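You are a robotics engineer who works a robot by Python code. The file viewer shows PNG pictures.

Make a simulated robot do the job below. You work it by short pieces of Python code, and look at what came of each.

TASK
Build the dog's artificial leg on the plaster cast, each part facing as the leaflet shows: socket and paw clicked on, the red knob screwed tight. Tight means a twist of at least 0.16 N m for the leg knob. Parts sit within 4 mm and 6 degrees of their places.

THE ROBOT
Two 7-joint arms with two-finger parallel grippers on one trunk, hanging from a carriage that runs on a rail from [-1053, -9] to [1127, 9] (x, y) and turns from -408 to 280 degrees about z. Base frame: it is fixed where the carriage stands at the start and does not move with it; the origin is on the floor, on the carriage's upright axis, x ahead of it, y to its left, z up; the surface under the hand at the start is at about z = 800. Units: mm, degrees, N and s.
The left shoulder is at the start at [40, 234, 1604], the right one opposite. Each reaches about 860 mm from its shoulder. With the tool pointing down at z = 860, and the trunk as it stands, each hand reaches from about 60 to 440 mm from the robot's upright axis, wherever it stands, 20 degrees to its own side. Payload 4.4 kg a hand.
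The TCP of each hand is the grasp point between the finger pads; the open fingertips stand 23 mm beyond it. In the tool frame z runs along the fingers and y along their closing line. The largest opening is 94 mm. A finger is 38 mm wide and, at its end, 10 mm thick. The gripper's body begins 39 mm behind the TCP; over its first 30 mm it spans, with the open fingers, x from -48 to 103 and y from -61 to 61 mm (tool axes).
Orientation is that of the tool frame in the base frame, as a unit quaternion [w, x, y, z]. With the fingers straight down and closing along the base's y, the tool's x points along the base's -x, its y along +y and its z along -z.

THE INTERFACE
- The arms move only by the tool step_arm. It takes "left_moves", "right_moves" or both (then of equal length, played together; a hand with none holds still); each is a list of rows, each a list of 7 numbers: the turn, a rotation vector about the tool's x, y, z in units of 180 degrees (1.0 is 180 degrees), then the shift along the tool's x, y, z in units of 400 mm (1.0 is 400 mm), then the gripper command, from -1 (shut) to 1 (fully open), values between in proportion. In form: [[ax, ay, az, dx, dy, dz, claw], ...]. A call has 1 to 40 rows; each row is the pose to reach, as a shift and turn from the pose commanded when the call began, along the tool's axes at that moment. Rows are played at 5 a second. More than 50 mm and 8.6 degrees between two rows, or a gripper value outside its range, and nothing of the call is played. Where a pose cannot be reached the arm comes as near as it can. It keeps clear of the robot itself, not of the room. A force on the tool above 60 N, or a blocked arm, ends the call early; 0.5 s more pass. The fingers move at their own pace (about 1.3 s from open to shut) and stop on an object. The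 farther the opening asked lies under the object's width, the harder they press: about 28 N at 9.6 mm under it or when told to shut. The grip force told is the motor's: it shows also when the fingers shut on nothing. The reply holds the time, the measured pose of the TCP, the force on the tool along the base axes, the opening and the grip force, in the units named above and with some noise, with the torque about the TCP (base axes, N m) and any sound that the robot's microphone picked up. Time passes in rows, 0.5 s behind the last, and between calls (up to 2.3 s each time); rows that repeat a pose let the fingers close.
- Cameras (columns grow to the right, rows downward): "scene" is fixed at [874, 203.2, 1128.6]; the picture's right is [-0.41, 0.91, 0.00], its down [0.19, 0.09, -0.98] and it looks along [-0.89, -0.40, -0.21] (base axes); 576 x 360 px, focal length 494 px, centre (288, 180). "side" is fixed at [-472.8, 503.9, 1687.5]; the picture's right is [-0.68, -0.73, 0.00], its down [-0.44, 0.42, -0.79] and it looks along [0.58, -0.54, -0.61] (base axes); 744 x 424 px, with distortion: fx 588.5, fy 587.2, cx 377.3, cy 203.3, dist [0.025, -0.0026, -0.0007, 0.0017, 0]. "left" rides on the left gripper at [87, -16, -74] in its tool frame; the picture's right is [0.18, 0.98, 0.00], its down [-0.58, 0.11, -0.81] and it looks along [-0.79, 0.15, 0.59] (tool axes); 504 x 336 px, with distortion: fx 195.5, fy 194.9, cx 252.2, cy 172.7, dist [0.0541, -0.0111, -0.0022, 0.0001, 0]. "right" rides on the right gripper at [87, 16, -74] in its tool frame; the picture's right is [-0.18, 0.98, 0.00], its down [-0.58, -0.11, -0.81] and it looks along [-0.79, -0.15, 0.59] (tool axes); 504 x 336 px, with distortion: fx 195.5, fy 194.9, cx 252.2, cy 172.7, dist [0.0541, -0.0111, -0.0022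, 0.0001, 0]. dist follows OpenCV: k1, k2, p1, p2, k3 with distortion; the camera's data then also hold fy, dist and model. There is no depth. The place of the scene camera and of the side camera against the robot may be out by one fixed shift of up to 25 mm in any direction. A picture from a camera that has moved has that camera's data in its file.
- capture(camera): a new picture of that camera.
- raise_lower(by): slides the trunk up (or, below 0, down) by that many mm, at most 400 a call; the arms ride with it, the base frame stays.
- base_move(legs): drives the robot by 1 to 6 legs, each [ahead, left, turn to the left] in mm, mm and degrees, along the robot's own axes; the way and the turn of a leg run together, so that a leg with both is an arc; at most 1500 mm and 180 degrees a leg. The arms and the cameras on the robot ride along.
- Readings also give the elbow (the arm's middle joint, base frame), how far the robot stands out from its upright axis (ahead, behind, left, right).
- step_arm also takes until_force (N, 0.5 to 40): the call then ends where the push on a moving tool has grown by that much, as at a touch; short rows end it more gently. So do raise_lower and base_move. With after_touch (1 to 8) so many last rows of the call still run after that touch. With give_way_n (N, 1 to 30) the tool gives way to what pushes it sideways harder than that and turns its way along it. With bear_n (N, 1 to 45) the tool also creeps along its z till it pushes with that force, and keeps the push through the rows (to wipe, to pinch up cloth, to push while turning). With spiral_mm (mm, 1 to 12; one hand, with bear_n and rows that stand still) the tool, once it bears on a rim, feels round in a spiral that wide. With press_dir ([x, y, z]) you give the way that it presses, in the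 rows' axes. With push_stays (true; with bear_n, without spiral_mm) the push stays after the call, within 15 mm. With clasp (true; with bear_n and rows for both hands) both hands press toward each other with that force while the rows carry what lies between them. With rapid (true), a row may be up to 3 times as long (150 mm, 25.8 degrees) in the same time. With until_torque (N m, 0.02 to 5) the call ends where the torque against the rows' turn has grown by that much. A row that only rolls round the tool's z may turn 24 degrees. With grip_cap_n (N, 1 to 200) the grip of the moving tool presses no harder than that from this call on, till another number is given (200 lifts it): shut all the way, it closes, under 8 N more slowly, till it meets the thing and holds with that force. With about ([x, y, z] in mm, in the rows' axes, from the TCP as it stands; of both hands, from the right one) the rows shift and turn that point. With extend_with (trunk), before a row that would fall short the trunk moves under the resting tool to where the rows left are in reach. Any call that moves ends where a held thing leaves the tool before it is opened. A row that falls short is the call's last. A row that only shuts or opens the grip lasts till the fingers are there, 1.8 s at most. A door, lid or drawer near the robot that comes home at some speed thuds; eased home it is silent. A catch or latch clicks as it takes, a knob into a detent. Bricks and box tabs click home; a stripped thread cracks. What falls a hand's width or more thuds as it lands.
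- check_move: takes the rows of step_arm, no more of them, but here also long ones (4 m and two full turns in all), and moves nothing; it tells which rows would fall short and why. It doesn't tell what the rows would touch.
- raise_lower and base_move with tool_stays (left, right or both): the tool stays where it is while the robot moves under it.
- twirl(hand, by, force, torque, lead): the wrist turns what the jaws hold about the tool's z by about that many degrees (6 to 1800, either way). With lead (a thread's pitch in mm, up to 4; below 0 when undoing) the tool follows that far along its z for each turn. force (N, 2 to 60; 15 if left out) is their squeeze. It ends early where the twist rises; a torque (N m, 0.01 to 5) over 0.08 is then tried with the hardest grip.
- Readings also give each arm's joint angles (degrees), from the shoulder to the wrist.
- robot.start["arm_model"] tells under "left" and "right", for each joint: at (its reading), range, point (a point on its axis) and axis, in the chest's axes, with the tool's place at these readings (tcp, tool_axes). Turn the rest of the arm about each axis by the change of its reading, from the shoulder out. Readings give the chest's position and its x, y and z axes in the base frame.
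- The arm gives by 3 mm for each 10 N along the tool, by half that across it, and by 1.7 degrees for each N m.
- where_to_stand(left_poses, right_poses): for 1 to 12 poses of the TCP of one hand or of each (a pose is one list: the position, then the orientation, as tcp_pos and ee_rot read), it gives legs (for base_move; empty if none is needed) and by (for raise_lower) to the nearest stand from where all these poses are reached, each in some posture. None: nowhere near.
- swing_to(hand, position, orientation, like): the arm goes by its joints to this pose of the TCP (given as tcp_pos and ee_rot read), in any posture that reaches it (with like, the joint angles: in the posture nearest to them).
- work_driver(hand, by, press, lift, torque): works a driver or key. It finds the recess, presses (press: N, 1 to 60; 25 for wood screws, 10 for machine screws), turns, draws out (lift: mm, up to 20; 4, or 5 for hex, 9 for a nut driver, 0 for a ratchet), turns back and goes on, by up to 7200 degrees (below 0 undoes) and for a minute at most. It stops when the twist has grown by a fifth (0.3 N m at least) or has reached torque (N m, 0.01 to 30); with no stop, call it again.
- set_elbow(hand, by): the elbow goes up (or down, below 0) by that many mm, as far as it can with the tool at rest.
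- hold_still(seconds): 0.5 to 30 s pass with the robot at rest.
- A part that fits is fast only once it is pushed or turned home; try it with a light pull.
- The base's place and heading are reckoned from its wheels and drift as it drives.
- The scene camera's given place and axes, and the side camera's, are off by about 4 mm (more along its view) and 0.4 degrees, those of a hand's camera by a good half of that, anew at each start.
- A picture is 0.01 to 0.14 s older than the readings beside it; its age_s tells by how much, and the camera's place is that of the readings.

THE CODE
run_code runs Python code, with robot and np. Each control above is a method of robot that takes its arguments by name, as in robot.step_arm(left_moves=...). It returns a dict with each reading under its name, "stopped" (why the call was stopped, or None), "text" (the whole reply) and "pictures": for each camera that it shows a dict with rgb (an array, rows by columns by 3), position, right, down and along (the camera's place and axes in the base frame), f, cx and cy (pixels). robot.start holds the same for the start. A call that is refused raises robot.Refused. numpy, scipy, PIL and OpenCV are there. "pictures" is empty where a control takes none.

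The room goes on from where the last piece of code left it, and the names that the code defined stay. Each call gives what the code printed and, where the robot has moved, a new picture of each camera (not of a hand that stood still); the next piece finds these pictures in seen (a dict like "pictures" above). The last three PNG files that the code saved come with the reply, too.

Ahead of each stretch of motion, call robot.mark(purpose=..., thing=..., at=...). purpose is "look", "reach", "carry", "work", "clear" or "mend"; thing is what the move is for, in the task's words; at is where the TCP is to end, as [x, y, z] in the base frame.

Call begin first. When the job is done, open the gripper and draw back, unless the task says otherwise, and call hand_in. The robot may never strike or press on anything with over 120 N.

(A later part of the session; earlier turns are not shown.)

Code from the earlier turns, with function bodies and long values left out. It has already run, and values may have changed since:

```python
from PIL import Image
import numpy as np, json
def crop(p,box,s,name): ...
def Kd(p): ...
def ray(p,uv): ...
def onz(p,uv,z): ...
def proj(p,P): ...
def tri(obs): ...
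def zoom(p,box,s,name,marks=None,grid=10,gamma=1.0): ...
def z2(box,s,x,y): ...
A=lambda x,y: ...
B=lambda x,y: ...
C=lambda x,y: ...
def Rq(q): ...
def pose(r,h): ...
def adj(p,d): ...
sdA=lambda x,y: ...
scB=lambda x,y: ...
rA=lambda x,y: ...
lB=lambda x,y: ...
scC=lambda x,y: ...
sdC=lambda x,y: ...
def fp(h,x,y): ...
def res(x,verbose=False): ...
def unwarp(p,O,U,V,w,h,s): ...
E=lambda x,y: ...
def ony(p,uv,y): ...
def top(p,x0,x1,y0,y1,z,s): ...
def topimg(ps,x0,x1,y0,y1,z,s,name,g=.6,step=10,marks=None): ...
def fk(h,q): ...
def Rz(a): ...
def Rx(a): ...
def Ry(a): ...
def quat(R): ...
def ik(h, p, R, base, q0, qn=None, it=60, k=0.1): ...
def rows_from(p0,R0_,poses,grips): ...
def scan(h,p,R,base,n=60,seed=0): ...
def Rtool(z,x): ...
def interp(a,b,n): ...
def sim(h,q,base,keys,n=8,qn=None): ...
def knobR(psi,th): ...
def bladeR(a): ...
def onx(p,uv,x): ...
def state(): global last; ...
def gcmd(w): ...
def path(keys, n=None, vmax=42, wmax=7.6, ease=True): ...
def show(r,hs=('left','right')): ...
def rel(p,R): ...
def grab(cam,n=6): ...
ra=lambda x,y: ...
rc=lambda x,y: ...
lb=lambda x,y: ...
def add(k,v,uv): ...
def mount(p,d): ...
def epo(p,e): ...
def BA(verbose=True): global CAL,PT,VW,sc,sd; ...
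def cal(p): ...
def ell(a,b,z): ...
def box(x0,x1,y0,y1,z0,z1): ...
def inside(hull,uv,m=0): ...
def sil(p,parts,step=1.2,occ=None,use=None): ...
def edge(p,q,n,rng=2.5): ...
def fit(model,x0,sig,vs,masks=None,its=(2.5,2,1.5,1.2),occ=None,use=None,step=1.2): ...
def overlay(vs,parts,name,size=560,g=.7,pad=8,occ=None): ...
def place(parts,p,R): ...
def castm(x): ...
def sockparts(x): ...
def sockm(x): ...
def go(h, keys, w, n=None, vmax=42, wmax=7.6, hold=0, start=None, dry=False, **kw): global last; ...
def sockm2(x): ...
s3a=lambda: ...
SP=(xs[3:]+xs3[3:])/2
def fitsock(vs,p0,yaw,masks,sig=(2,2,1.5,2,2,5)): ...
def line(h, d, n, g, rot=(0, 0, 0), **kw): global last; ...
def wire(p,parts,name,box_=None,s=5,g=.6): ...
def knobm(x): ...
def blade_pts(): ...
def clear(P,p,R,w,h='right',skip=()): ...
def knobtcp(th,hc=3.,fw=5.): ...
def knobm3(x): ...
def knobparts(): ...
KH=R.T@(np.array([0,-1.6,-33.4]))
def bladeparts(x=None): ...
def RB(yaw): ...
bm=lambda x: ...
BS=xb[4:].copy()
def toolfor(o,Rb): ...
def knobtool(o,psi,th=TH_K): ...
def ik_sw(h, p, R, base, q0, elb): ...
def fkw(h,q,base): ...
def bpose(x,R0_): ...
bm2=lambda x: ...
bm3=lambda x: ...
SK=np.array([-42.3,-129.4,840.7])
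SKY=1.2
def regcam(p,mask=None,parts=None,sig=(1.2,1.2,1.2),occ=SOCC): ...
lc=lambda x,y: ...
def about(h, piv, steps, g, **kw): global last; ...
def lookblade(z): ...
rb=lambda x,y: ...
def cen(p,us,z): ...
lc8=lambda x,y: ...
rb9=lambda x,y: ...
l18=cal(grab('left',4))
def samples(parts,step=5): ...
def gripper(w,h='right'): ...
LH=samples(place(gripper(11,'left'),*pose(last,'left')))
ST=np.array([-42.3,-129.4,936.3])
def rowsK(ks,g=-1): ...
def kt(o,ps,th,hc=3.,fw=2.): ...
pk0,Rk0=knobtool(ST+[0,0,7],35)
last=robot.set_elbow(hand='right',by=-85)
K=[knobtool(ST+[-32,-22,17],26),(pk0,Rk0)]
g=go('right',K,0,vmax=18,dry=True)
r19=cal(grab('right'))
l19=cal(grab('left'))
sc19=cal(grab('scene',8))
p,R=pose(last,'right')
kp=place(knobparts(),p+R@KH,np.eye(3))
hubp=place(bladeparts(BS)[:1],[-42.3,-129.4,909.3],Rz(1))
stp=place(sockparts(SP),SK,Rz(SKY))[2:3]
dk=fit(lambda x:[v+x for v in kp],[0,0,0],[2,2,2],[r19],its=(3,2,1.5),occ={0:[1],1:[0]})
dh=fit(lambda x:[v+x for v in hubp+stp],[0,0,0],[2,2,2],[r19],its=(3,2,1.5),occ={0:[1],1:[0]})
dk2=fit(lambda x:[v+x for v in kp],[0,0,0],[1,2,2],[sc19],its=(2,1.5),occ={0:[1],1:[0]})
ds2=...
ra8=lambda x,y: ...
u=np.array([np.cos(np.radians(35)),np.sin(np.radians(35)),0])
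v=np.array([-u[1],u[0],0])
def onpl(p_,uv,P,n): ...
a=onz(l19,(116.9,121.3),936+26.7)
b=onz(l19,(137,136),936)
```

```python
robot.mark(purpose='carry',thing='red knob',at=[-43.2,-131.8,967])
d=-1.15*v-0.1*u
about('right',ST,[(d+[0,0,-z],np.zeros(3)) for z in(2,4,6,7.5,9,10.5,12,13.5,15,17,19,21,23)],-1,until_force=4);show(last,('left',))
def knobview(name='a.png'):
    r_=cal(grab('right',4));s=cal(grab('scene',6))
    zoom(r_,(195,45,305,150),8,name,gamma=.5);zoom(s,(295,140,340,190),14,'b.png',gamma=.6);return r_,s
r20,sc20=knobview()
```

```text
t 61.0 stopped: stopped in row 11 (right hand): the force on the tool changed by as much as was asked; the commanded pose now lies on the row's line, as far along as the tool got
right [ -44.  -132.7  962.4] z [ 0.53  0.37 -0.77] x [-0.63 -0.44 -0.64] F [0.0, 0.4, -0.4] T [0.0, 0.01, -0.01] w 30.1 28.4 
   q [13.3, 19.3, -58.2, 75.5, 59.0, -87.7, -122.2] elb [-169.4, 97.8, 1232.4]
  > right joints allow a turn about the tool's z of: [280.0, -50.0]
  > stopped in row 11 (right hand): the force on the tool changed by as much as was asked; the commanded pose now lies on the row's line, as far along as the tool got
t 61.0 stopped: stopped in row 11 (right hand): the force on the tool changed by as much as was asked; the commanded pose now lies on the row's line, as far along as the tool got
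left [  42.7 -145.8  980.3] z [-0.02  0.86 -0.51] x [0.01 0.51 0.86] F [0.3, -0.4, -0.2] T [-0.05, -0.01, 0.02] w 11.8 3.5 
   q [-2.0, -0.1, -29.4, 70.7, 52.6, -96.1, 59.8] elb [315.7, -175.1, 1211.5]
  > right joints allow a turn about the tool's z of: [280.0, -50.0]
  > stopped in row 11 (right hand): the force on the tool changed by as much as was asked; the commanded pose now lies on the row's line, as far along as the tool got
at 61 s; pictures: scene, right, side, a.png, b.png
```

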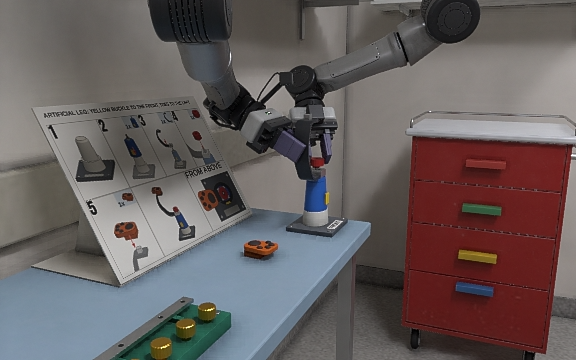

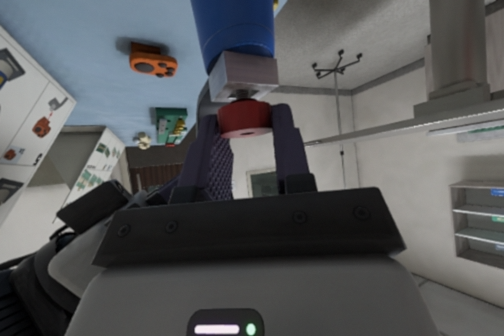

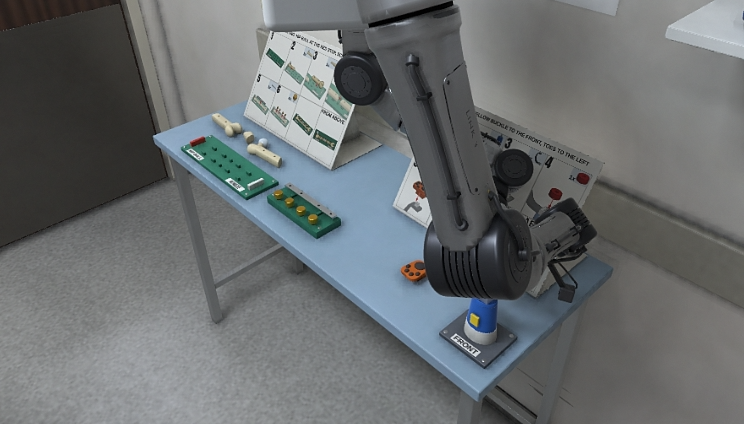

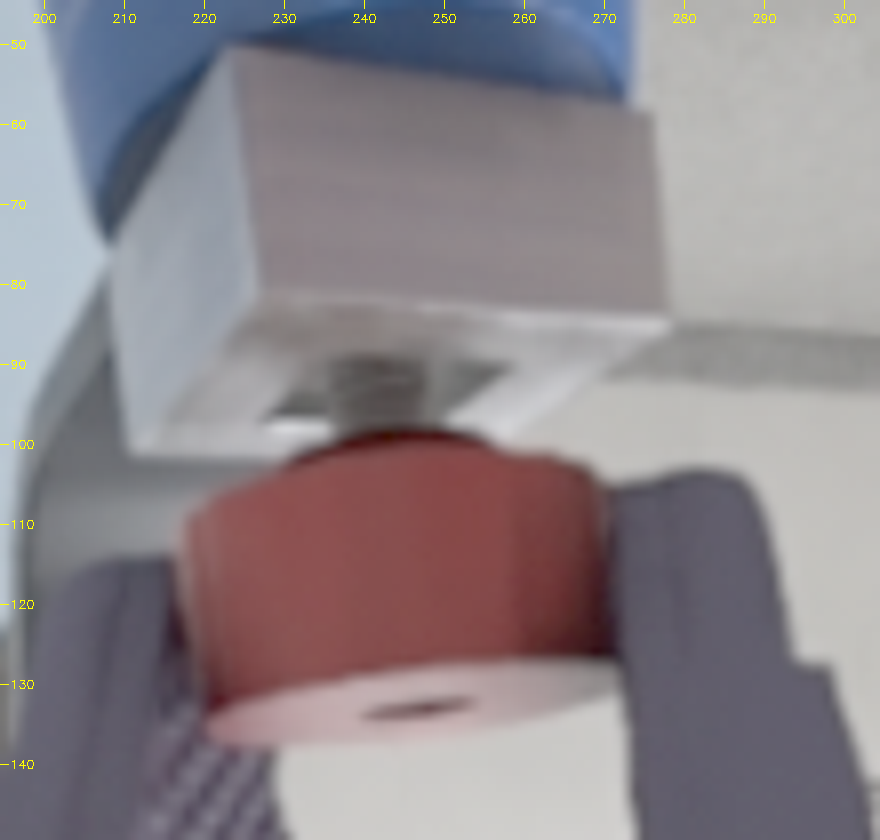

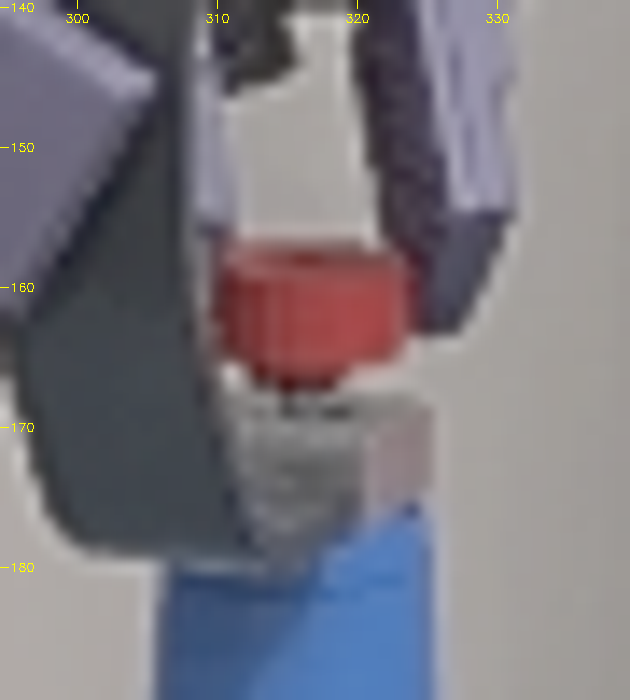

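```python
def psi_of(R): return np.degrees(np.arctan2(R[1,2],R[0,2]))
p,R=pose(last,'right');print(psi_of(R))
robot.mark(purpose='work',thing='red knob',at=[-43,-129,961])
piv=p+R@KH;tot=-72-psi_of(R)
fr=np.cumsum([.4,.8]+[1]*12+[.8,.4]);fr/=fr[-1]
about('right',piv,[(np.array([0,0,-.8-.5*t]),np.array([0,0,tot*t])) for t in fr],-1,until_torque=.12);show(last,('left',))
r21,sc21=knobview()
```

```text
35.32348176207432
t 64.6 stopped: None
right [ -43.2 -127.   961.8] z [ 0.2  -0.61 -0.77] x [-0.23  0.73 -0.64] F [3.0, 3.9, -0.3] T [0.03, 0.07, 0.08] w 30.1 28.0 
   q [-25.0, 10.1, -19.8, 95.1, 35.4, -38.8, -55.5] elb [5.0, 250.7, 1233.4]
  > right joints allow a turn about the tool's z of: [60.0, -280.0]
t 64.6 stopped: None
left [  43.  -145.3  980.2] z [-0.02  0.86 -0.51] x [0.01 0.51 0.86] F [0.0, -0.2, 0.2] T [-0.02, 0.0, 0.0] w 11.8 3.3 
   q [-2.0, -0.1, -29.3, 70.9, 52.6, -96.1, 59.9] elb [316.4, -174.0, 1209.6]
  > right joints allow a turn about the tool's z of: [60.0, -280.0]
at 65 s; pictures: scene, right, side, a.png, b.png
```

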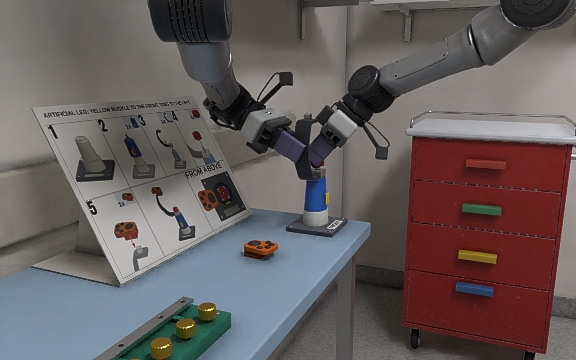

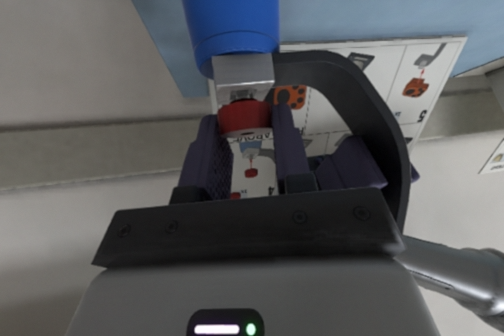

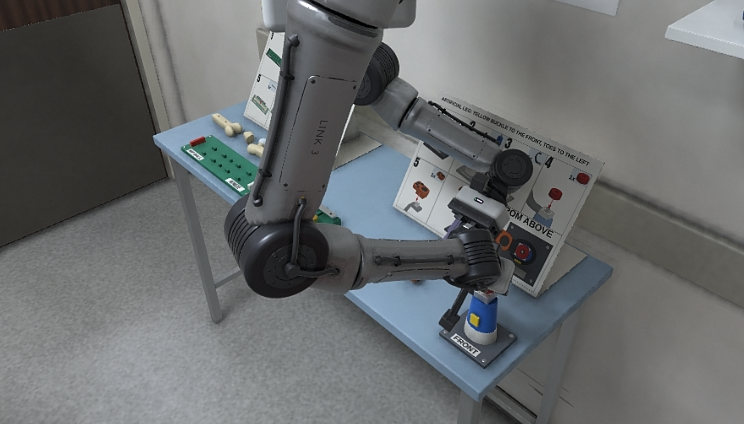

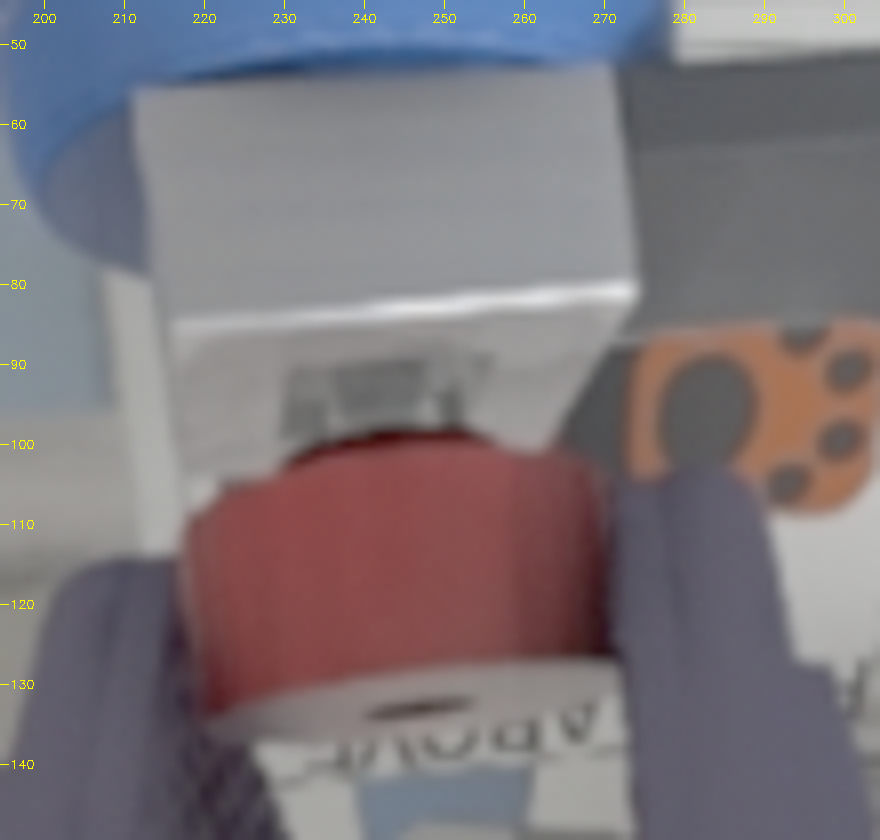

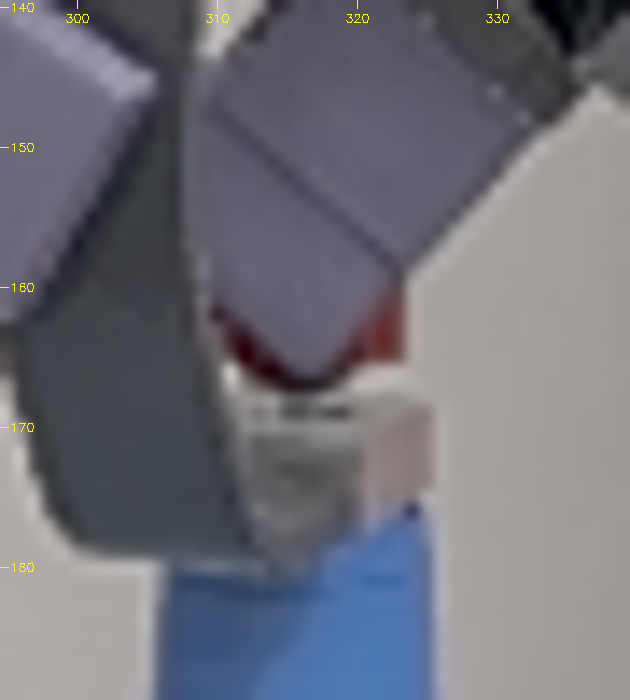

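```python
pc0=np.array([-44.,-132.7,962.4]);Rc0=knobR(35.3,40)
Q=Rz(tot);piv=pc0+Rc0@KH
cmd=(piv+Q@(pc0-piv)+[0,0,-1.3],Q@Rc0)          # commanded pose, in my running frame
KC=np.array([-42.1,-131.1,928.4])                 # knob's foot in that frame
PS0,PS1,THS=40,-82,45
def ease(n):
    f=np.cumsum([.45,.85]+[1]*(n-4)+[.85,.45]);return f/f[-1]
def play(poses,gs,**kw):
    global last,cmd
    last=robot.step_arm(right_moves=rows_from(*cmd,poses,gs),**kw);cmd=poses[-1]
    p,R=pose(last,'right');F=np.array(last['right_force']);T=np.array(last['right_torque'])
    print(' t',last['t'],'psi %.1f'%psi_of(R),p,'F',F,'T',T,'w',last['right_width'],last['right_gripper_force'],'| LF',last['left_force'],last['left_width'],'| elb',last['right_elbow'],last['stopped'],[l for l in last['text'].split('\n') if 'heard' in l])
    return last
def regrip(ps_to=PS0,cap=12):
    p0,R0_=cmd;ps=psi_of(R0_);th=np.degrees(np.arccos(-R0_[2,2]));n=int(np.ceil(abs(ps_to-ps)/8.2+1.4))
    e0=p0-kt(KC,ps,th,3,.5)[0]
    poses=[cmd]
    for t in ease(n):
        a,b=kt(KC,ps+(ps_to-ps)*t,th+(THS-th)*t,3,.5);poses.append((a+e0*(1-t),b))
    return play(poses+[poses[-1]],[gcmd(41)]*len(poses)+[-1],grip_cap_n=cap)
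def stroke(lead,ps_to=PS1,lim=.15,rate=7.8):
    ps=psi_of(cmd[1]);n=max(4,int(np.ceil(abs(ps_to-ps)/rate+1.4)));dz=lead*abs(ps_to-ps)/360
    poses=[kt(KC-[0,0,dz*t],ps+(ps_to-ps)*t,THS,3,.5) for t in ease(n)]
    r=play(poses,[-1]*n,until_torque=lim)
    if not r['stopped']: KC[2]-=dz
    return r
robot.mark(purpose='work',thing='red knob',at=[-43,-129,960])
regrip();r22=cal(grab('right',3));zoom(r22,(195,45,305,150),6,'c.png',gamma=.5)
```

```text
t 70.7 psi 39.1 [ -44.8 -133.1  960.6] F [-0.3 -0.5  0.3] T [ 0.01 -0.04  0.  ] w 31.2 10.4 | LF [1.4, -0.1, 0.4] 11.8 | elb [-181.3, 75.4, 1240.3] None []
at 71 s; pictures: scene, right, side, c.png
```

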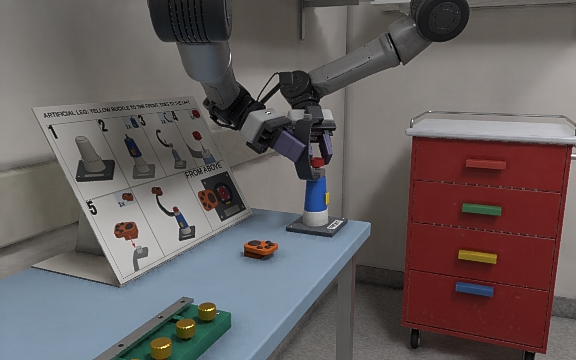

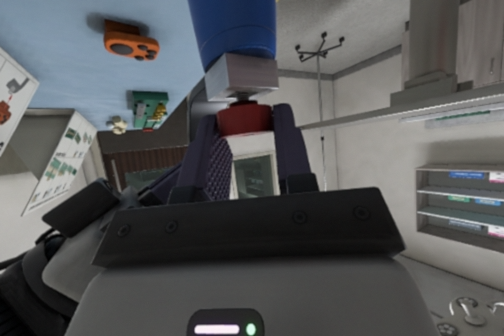

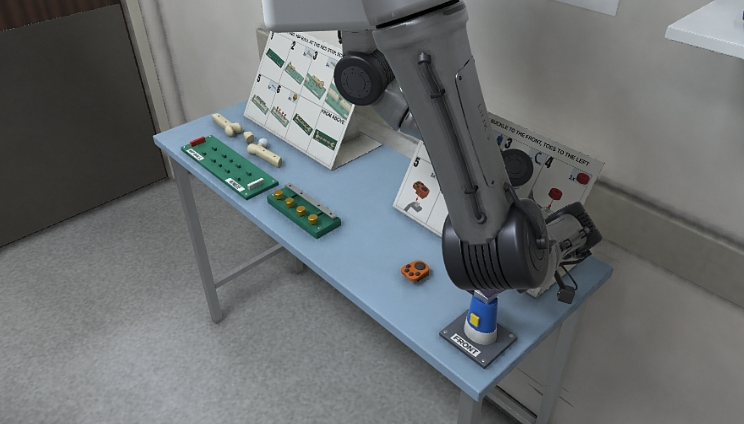

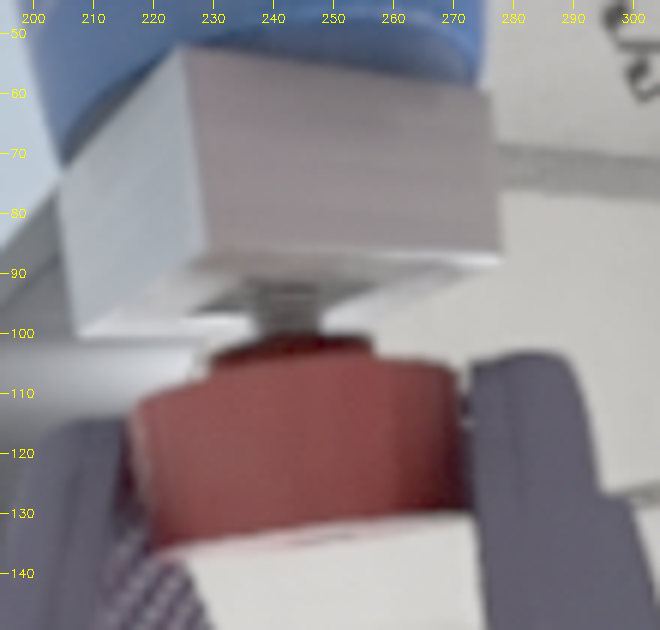

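```python
robot.mark(purpose='work',thing='red knob',at=[-43,-127,960])
r=stroke(2.0)
r23=cal(grab('right',3));zoom(r23,(195,45,305,150),6,'a.png',gamma=.5)
if not r['stopped']:
    regrip();r24=cal(grab('right',3));zoom(r24,(195,45,305,150),6,'c.png',gamma=.5)
def gap(p_):
    # knob top edge minus hub's lower front edge, px, along the picture's column
    out=[]
    for q,n in[((250,56),np.array([0,1.])),((250,131.5),np.array([0,1.]))]:
        e=edge(p_,np.array(q,float),n,4);out.append(e[0][1] if e else np.nan)
    return out,out[1]-out[0]
print(gap(r22),gap(r24))
```

```text
t 74.6 psi -82.1 [ -43.7 -125.6  959.4] F [2.  1.1 0.5] T [-0.01  0.07  0.04] w 31.1 9.9 | LF [-0.6, -0.6, 0.5] 11.8 | elb [34.9, 251.9, 1237.2] None []
 t 79.9 psi 39.4 [ -44.9 -132.9  959.8] F [-0.5  2.5  0.6] T [0.05 0.   0.  ] w 31.0 10.4 | LF [0.8, 0.5, 1.3] 11.8 | elb [-181.1, 74.8, 1241.9] None []
([np.float64(55.74559461411874), np.float64(131.79844668179064)], np.float64(76.05285206767189)) ([np.float64(56.566273626633176), np.float64(132.17503278576916)], np.float64(75.60875915913599))
at 80 s; pictures: scene, side, a.png, c.png
```

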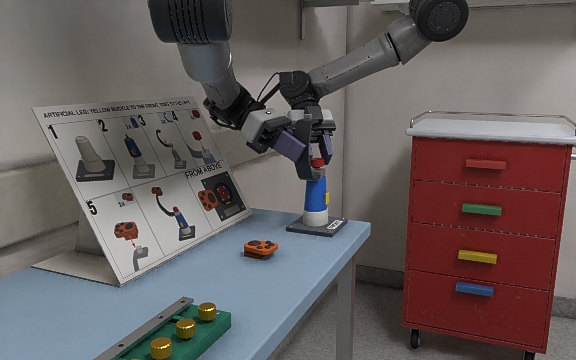

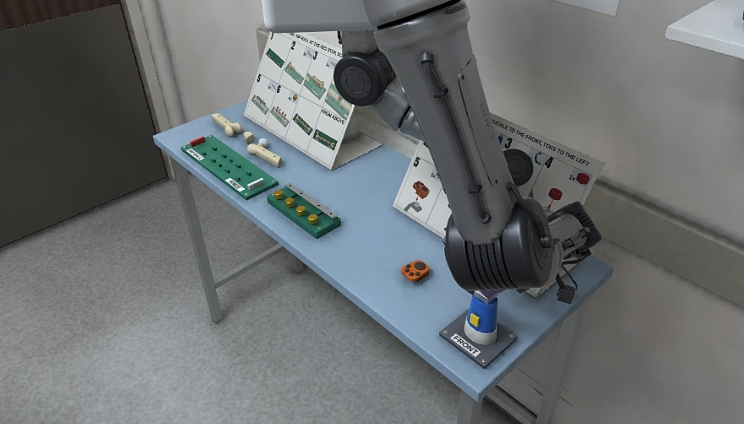

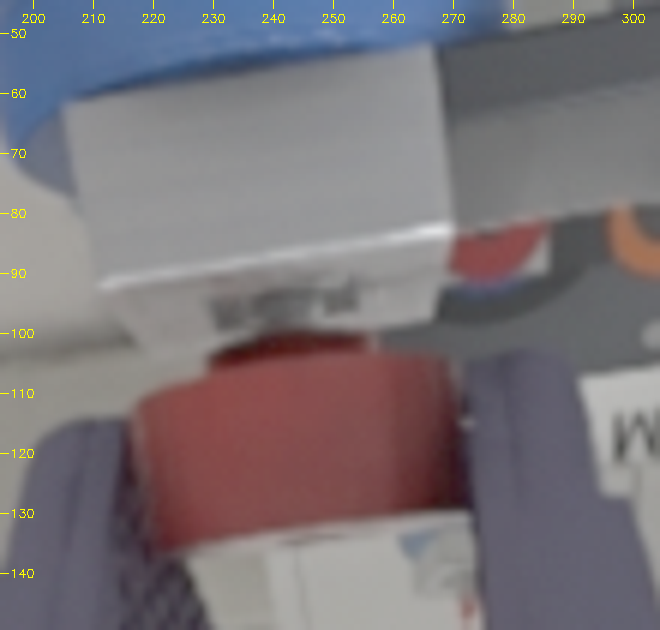

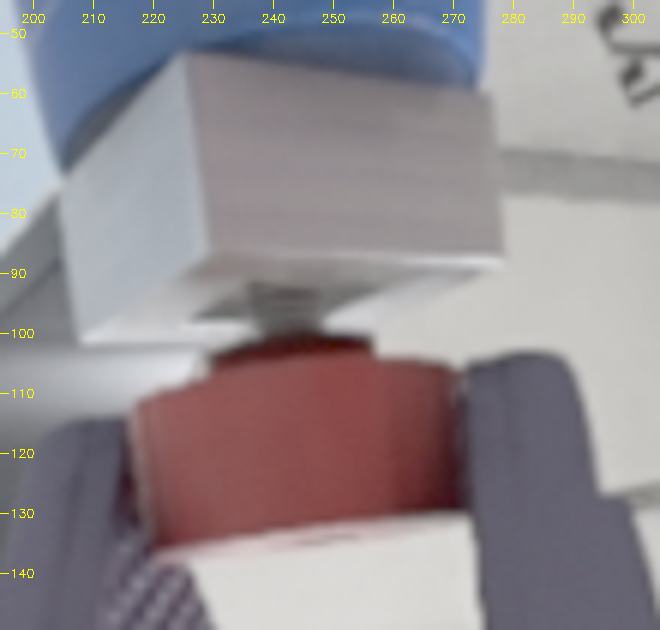

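```python
print(robot.check_move(right_moves=rows_from(*cmd,[kt(KC,a,THS,3,.5) for a in(0,-45,-88,-45,0,44)],[-1]*6))['text'])
def kgap(p_):
    hub=place(bladeparts(BS)[:1],[-42.3,-129.4,909.3],Rz(1))
    pp,RR=pose(last,'right');kb=[np.vstack([ell(15.6,15.6,4.3),ell(15.6,15.6,18.2)])+[-42.3,-129.4,KC[2]]]
    import io,contextlib
    with contextlib.redirect_stdout(io.StringIO()):
        a=fit(lambda x:[v+x for v in hub],[0,0,0],[2,2,2],[p_],masks=[lambda q:q[1]<96],its=(4,2,1.5))
        b=fit(lambda x:[v+a+[0,0,x[0]] for v in kb],[0],[2],[p_],masks=[lambda q:226<q[0]<264 and q[1]>120],its=(4,2,1.5))
    return round(KC[2]+b[0]-923.6,2)
print(kgap(r22),kgap(r24))
PS0,PS1=44,-88
robot.mark(purpose='work',thing='red knob',at=[-43,-127,959])
G=[]
for i in range(3):
    r=stroke(1.25,PS1)
    if r['stopped']: break
    regrip(PS0);pp=cal(grab('right',3));G.append(pp);print('gap',kgap(pp),gap(pp)[1],KC)
zoom(pp,(195,45,305,150),6,'c.png',gamma=.5)
```

```text
every row is in reach
1.78 1.36
 t 83.8 psi -88.4 [ -41.8 -126.9  960.3] F [-0.4 -1.3  0.8] T [-0.02 -0.08  0.01] w 31.0 9.7 | LF [0.6, -0.2, 0.7] 11.8 | elb [56.6, 250.0, 1241.4] None []
 t 89.6 psi 43.3 [ -43.4 -131.2  959.4] F [-0.1  0.  -0.4] T [ 0.01  0.03 -0.02] w 31.0 10.1 | LF [-0.5, -0.3, -0.1] 11.8 | elb [-184.5, 62.0, 1242.7] None []
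gap 0.96 75.60167965373307 [ -42.1  -131.1   927.28]
 t 93.8 psi -88.2 [ -42.6 -127.6  960.1] F [ 0.6 -4.2  0.5] T [ 0.02 -0.05  0.07] w 30.9 10.8 | LF [0.6, 0.7, 0.4] 11.8 | elb [51.9, 250.3, 1244.8] None []
 t 99.5 psi 43.6 [ -44.1 -131.9  960.6] F [-1.  -1.  -1.4] T [-0.04  0.    0.01] w 31.1 8.5 | LF [0.6, -0.2, 0.1] 11.8 | elb [-188.3, 60.4, 1248.6] None []
gap 2.12 77.80175691844849 [ -42.1  -131.1   926.82]
 t 103.7 psi -88.1 [ -42.1 -126.8  959.8] F [-1.1 -1.1  0.6] T [-0.06  0.19  0.01] w 31.3 11.2 | LF [1.1, 0.0, -0.4] 11.8 | elb [39.9, 250.9, 1240.6] None []
 t 109.6 psi 43.4 [ -44.1 -133.6  958.1] F [ 0.2 -0.6  1. ] T [ 0.01 -0.02  0.03] w 30.3 10.3 | LF [0.2, -0.3, 0.0] 11.8 | elb [-196.4, 55.3, 1246.9] None []
gap -0.12 72.7164517686071 [ -42.1  -131.1   926.36]
at 110 s; pictures: scene, right, side, c.png
```

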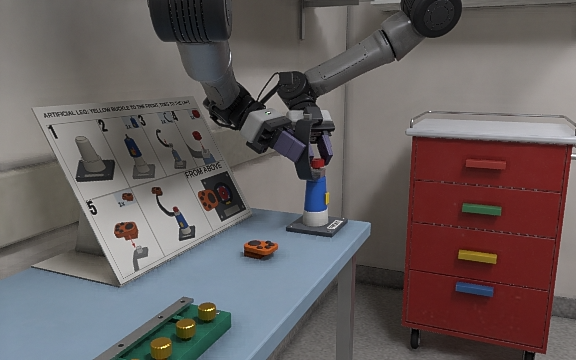

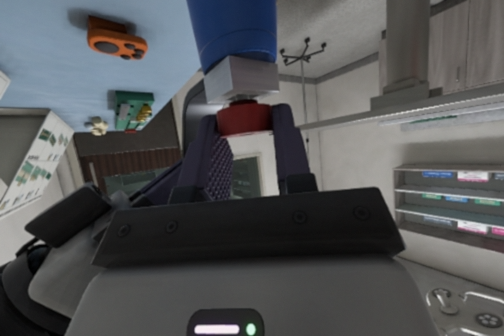

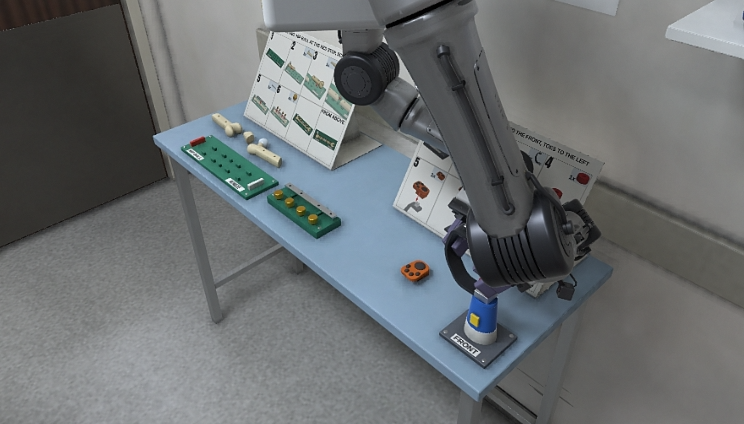

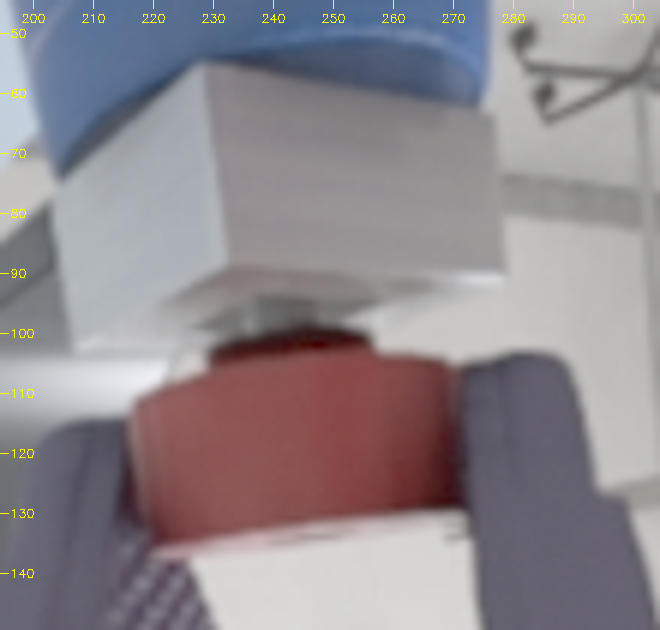

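```python
def strip(ps,name,box=(198,48,285,145),s=4,g=.5):
    ims=[np.array(Image.fromarray((255*(p_['rgb']/255.)**g).astype(np.uint8)).crop(box).resize(((box[2]-box[0])*s,(box[3]-box[1])*s),Image.BICUBIC)) for p_ in ps]
    while len(ims)%3: ims.append(ims[0]*0)
    Image.fromarray(np.vstack([np.hstack(ims[i:i+3]) for i in range(0,len(ims),3)])).save(name)
strip([r22,r24]+G,'a.png',s=5)
sc25=cal(grab('scene',8));strip([sc20,sc21,sc25],'b.png',box=(300,148,332,184),s=14,g=.7)
```

```text
at 110 s; pictures: a.png, b.png
```

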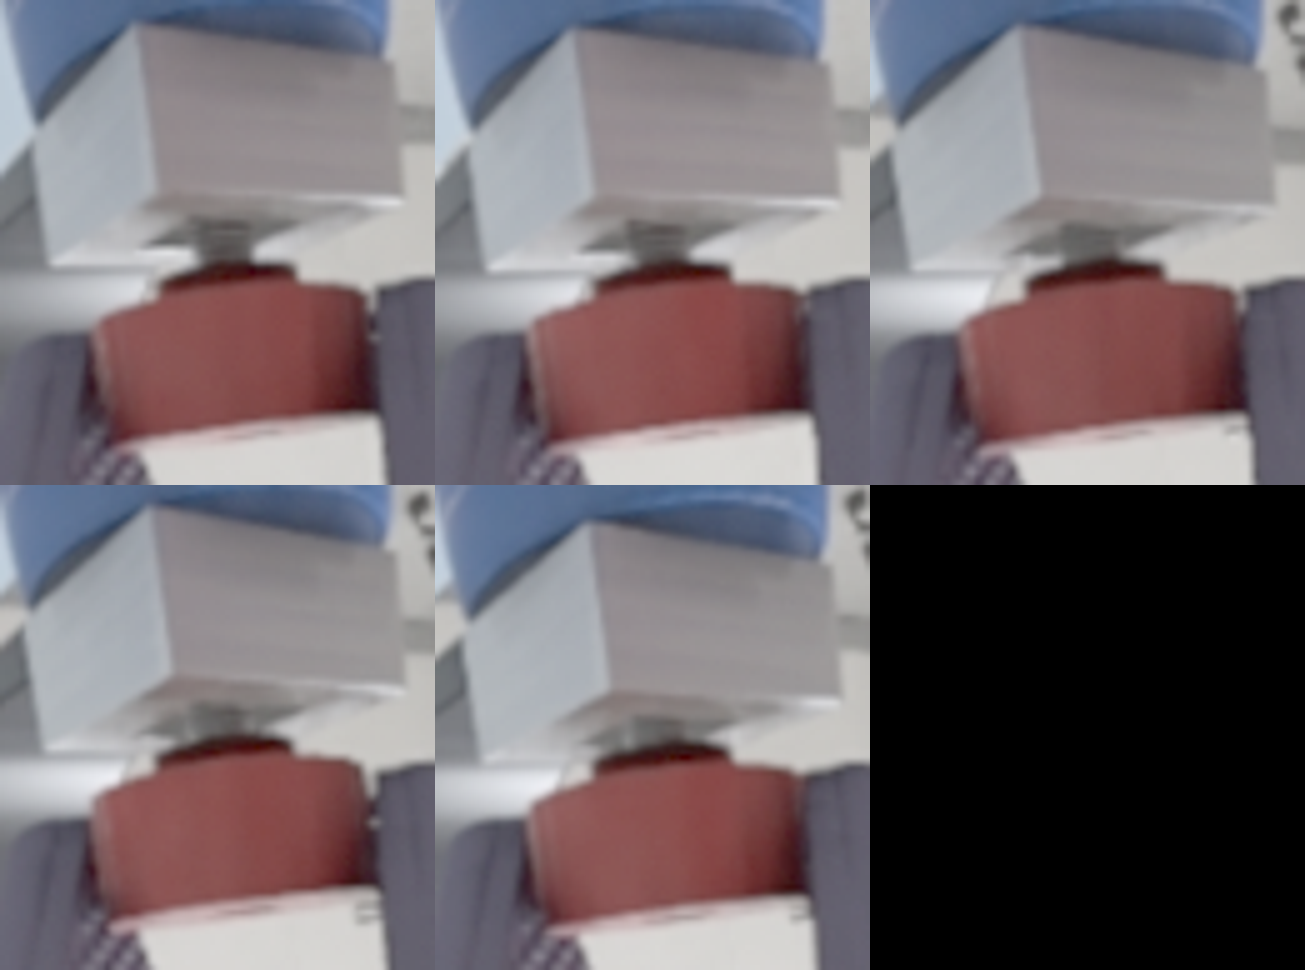

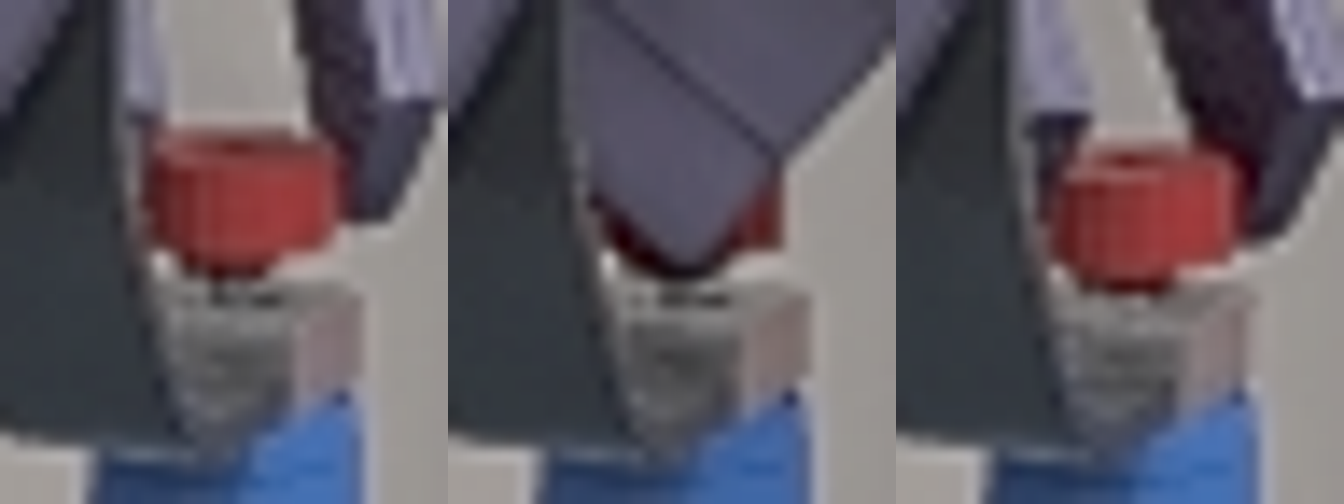

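```python
robot.mark(purpose='work',thing='red knob',at=[-43,-127,957])
G2=[]
for i in range(4):
    r=stroke(1.5,PS1,lim=.14)
    if r['stopped']: break
    regrip(PS0);pp=cal(grab('right',3));G2.append(pp);print('gap',kgap(pp),KC)
strip(G[-1:]+G2+[cal(grab('right',3))],'a.png',s=5)
```

```text
t 113.8 psi -88.1 [ -41.9 -127.1  958.1] F [ 1.5 -1.9  2.5] T [0.01 0.09 0.01] w 30.2 10.3 | LF [0.7, -0.3, -0.3] 11.8 | elb [30.5, 256.7, 1241.4] None []
 t 119.7 psi 43.0 [ -43.6 -131.2  958.9] F [ 0.5 -2.1 -0.1] T [0.   0.   0.03] w 30.9 11.0 | LF [-0.3, 0.1, 0.4] 11.8 | elb [-201.0, 53.6, 1254.1] None []
gap 1.8 [ -42.1  -131.1   925.81]
 t 123.9 psi -88.3 [ -41.1 -127.2  957.8] F [ 0.9 -1.2  2.8] T [-0.03  0.11  0.04] w 31.2 11.1 | LF [1.1, 0.3, 0.7] 11.8 | elb [25.5, 257.8, 1240.7] None []
 t 129.8 psi 43.1 [ -44.6 -131.8  957.6] F [ 0.6 -0.5  0.3] T [-0.02  0.03 -0.02] w 31.3 11.3 | LF [-0.9, 0.3, 0.2] 11.8 | elb [-208.3, 43.9, 1259.4] None []
gap -1.02 [ -42.1  -131.1   925.26]
 t 134.1 psi -88.1 [ -41.3 -127.   956.7] F [ 1.4 -2.3  0.9] T [-0.04  0.09  0.03] w 31.3 10.8 | LF [0.1, -0.1, 0.2] 11.8 | elb [17.3, 259.7, 1238.4] None []
 t 139.6 psi 43.1 [ -43.4 -132.   956.6] F [ 1.6 -0.8 -0.4] T [0.05 0.06 0.01] w 31.3 10.5 | LF [1.6, 0.9, 0.4] 11.8 | elb [-214.1, 40.8, 1264.6] None []
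gap -1.17 [ -42.1  -131.1   924.71]
 t 144.0 psi -88.5 [ -41.5 -127.7  955.7] F [ 3.6 -3.   1.5] T [-0.04  0.    0.  ] w 30.5 10.7 | LF [0.5, 0.3, 0.3] 11.8 | elb [7.6, 259.3, 1242.9] None []
 t 150.2 psi 43.2 [ -44.7 -132.6  957. ] F [ 0.8 -3.3  0.6] T [ 0.   -0.02  0.01] w 31.4 10.7 | LF [0.4, 0.7, 1.1] 11.8 | elb [-224.9, 29.0, 1270.9] None []
gap -1.51 [ -42.1  -131.1   924.16]
at 150 s; pictures: scene, right, side, a.png
```

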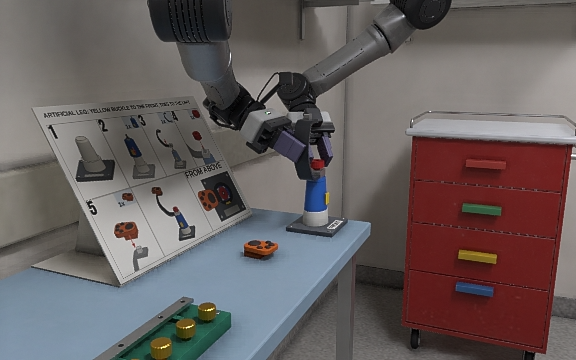

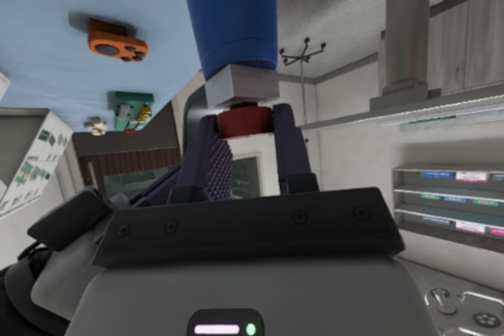

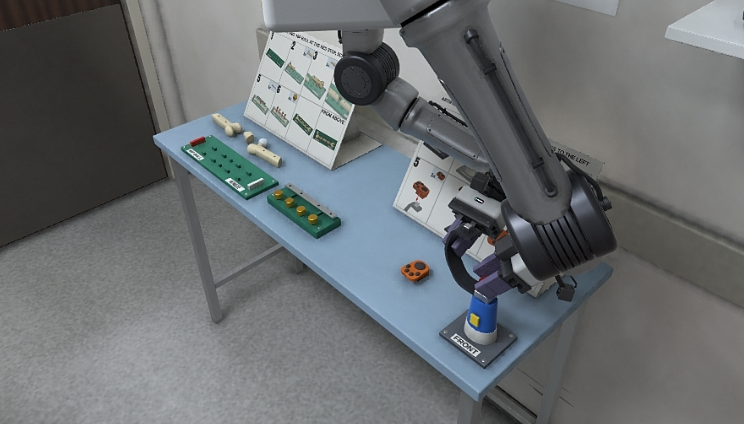

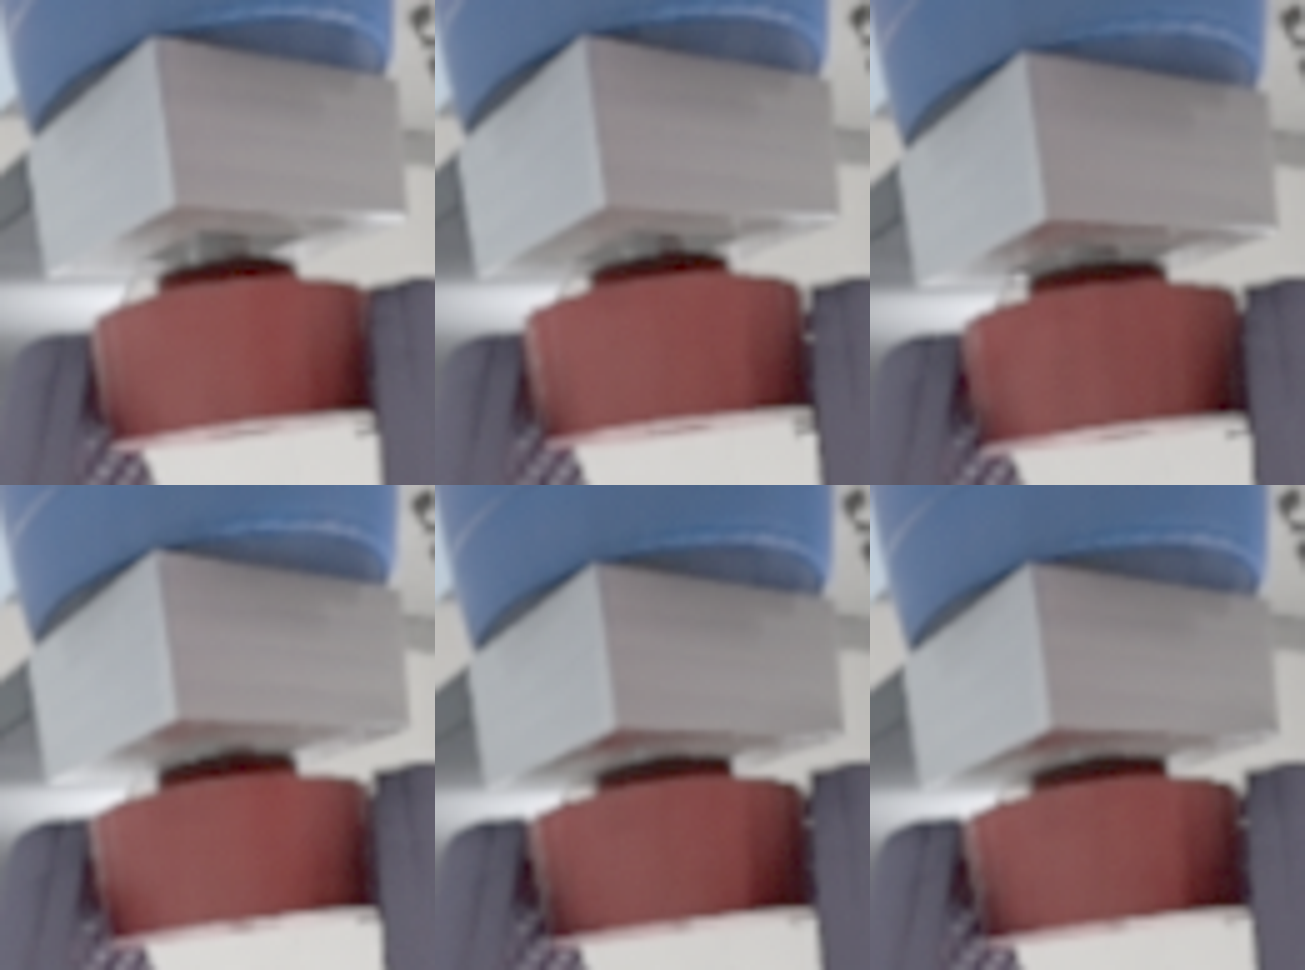

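```python
robot.mark(purpose='work',thing='red knob',at=[-43,-127,956])
G3=[]
for i in range(3):
    r=stroke(1.25,PS1,lim=.12,rate=6)
    if r['stopped']: break
    regrip(PS0);pp=cal(grab('right',3));G3.append(pp);print('gap',kgap(pp),KC)
strip(G2[-1:]+G3+[cal(grab('right',3))],'a.png',s=5)
```

```text
t 155.3 psi -88.3 [ -41.8 -126.3  955.7] F [-1.3  1.7  0.2] T [-0.01 -0.03  0.03] w 31.4 9.6 | LF [0.9, -0.3, 0.4] 11.8 | elb [1.9, 261.7, 1240.3] None []
 t 161.1 psi 43.6 [ -44.2 -133.   955.9] F [ 1.7 -1.6 -0.2] T [ 0.03  0.   -0.06] w 30.9 10.4 | LF [0.0, 0.6, -0.6] 11.8 | elb [-230.6, 19.2, 1278.1] None []
gap -2.13 [ -42.1 -131.1  923.7]
 t 167.4 psi -88.3 [ -42.7 -126.8  954.3] F [-1.  -0.4 -0.9] T [-0.04 -0.03  0.09] w 30.9 10.4 | LF [0.5, 0.3, 2.3] 11.8 | elb [-3.2, 262.7, 1241.3] None []
 t 173.2 psi 43.4 [ -43.6 -132.5  955.8] F [ 0.8 -1.7  0.8] T [-0.02  0.    0.  ] w 31.2 9.9 | LF [-0.3, 0.5, 1.1] 11.8 | elb [-235.8, 8.8, 1287.0] None []
gap -2.43 [ -42.1  -131.1   923.24]
 t 174.4 psi 33.0 [ -44.1 -131.3  955.9] F [ 2.8 -0.8 -0.1] T [ 0.04  0.03 -0.01] w 31.3 9.1 | LF [-0.6, 0.1, 1.4] 11.8 | elb [-245.1, 25.4, 1288.5] stopped in row 4 (right hand): the torque grew by the amount asked; the commanded pose is now the measured one []
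at 174 s; pictures: scene, right, side, a.png
```

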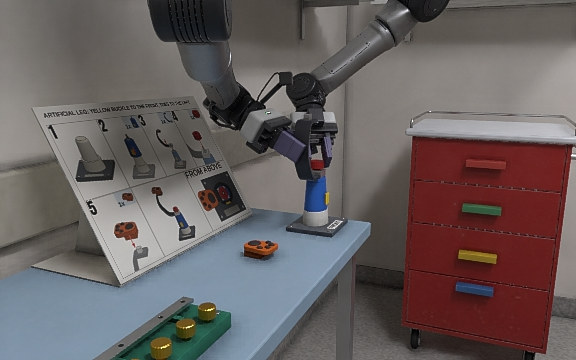

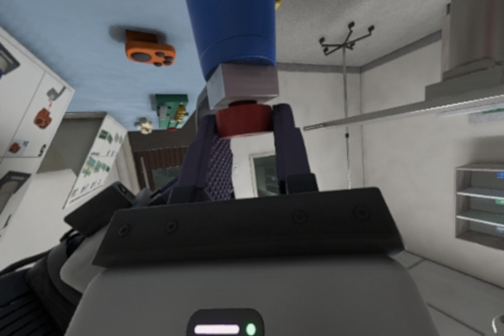

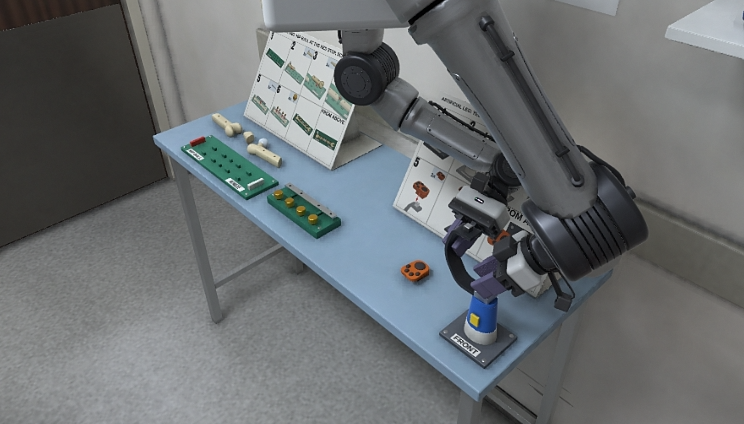

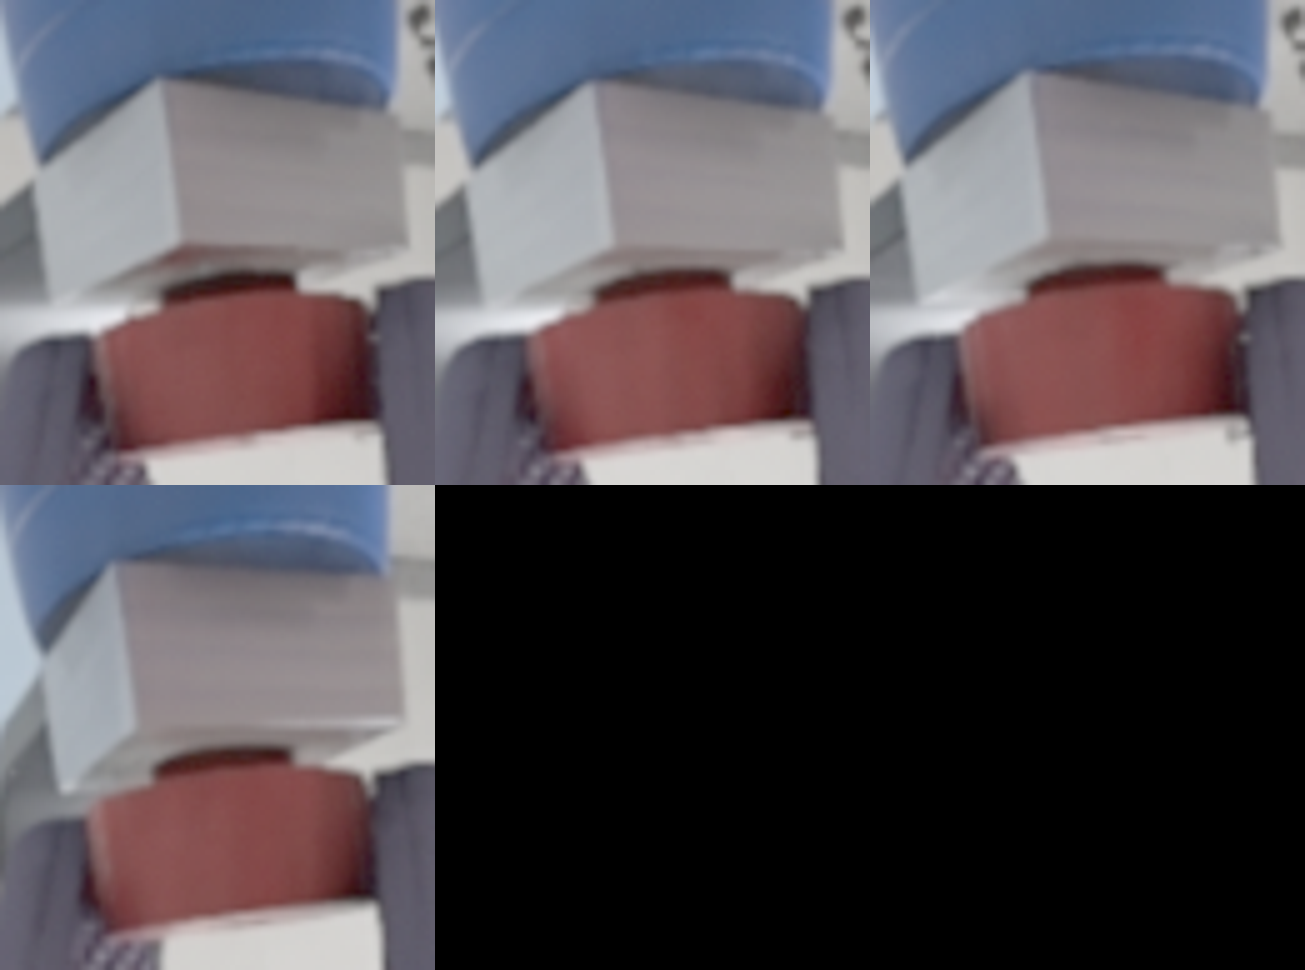

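```python
robot.mark(purpose='work',thing='red knob',at=[-44,-130,956])
cmd=pose(last,'right')
def tighten(deg,n=5,lim=.32):
    p0,R0_=cmd;ps=psi_of(R0_);c=p0-Rz(ps)@knobtcp(THS,3,.5)
    poses=[(c+Rz(-deg*t)@(p0-c),Rz(-deg*t)@R0_) for t in np.arange(1,n+1)/n]
    r=play(poses+[poses[-1]]*2,[-1]*(n+2),until_torque=lim,grip_cap_n=20)
    print([l for l in r['text'].split('\n') if 'mean' in l or 'torque' in l])
    return r
r=tighten(10)
```

```text
t 176.8 psi 23.6 [ -44.6 -131.4  956. ] F [0.2 0.8 3.8] T [ 0.04 -0.02  0.16] w 30.4 15.4 | LF [-0.6, -0.6, 1.6] 11.8 | elb [-251.4, 47.5, 1284.8] None []
['left_mean force: [-0.32, -0.28, 1.51]', 'left_torque: [0.06, -0.07, -0.02]', 'right_mean force: [1.3, 0.47, 3.89]', 'right_torque: [0.04, -0.02, 0.16]']
at 177 s; pictures: scene, right, side
```

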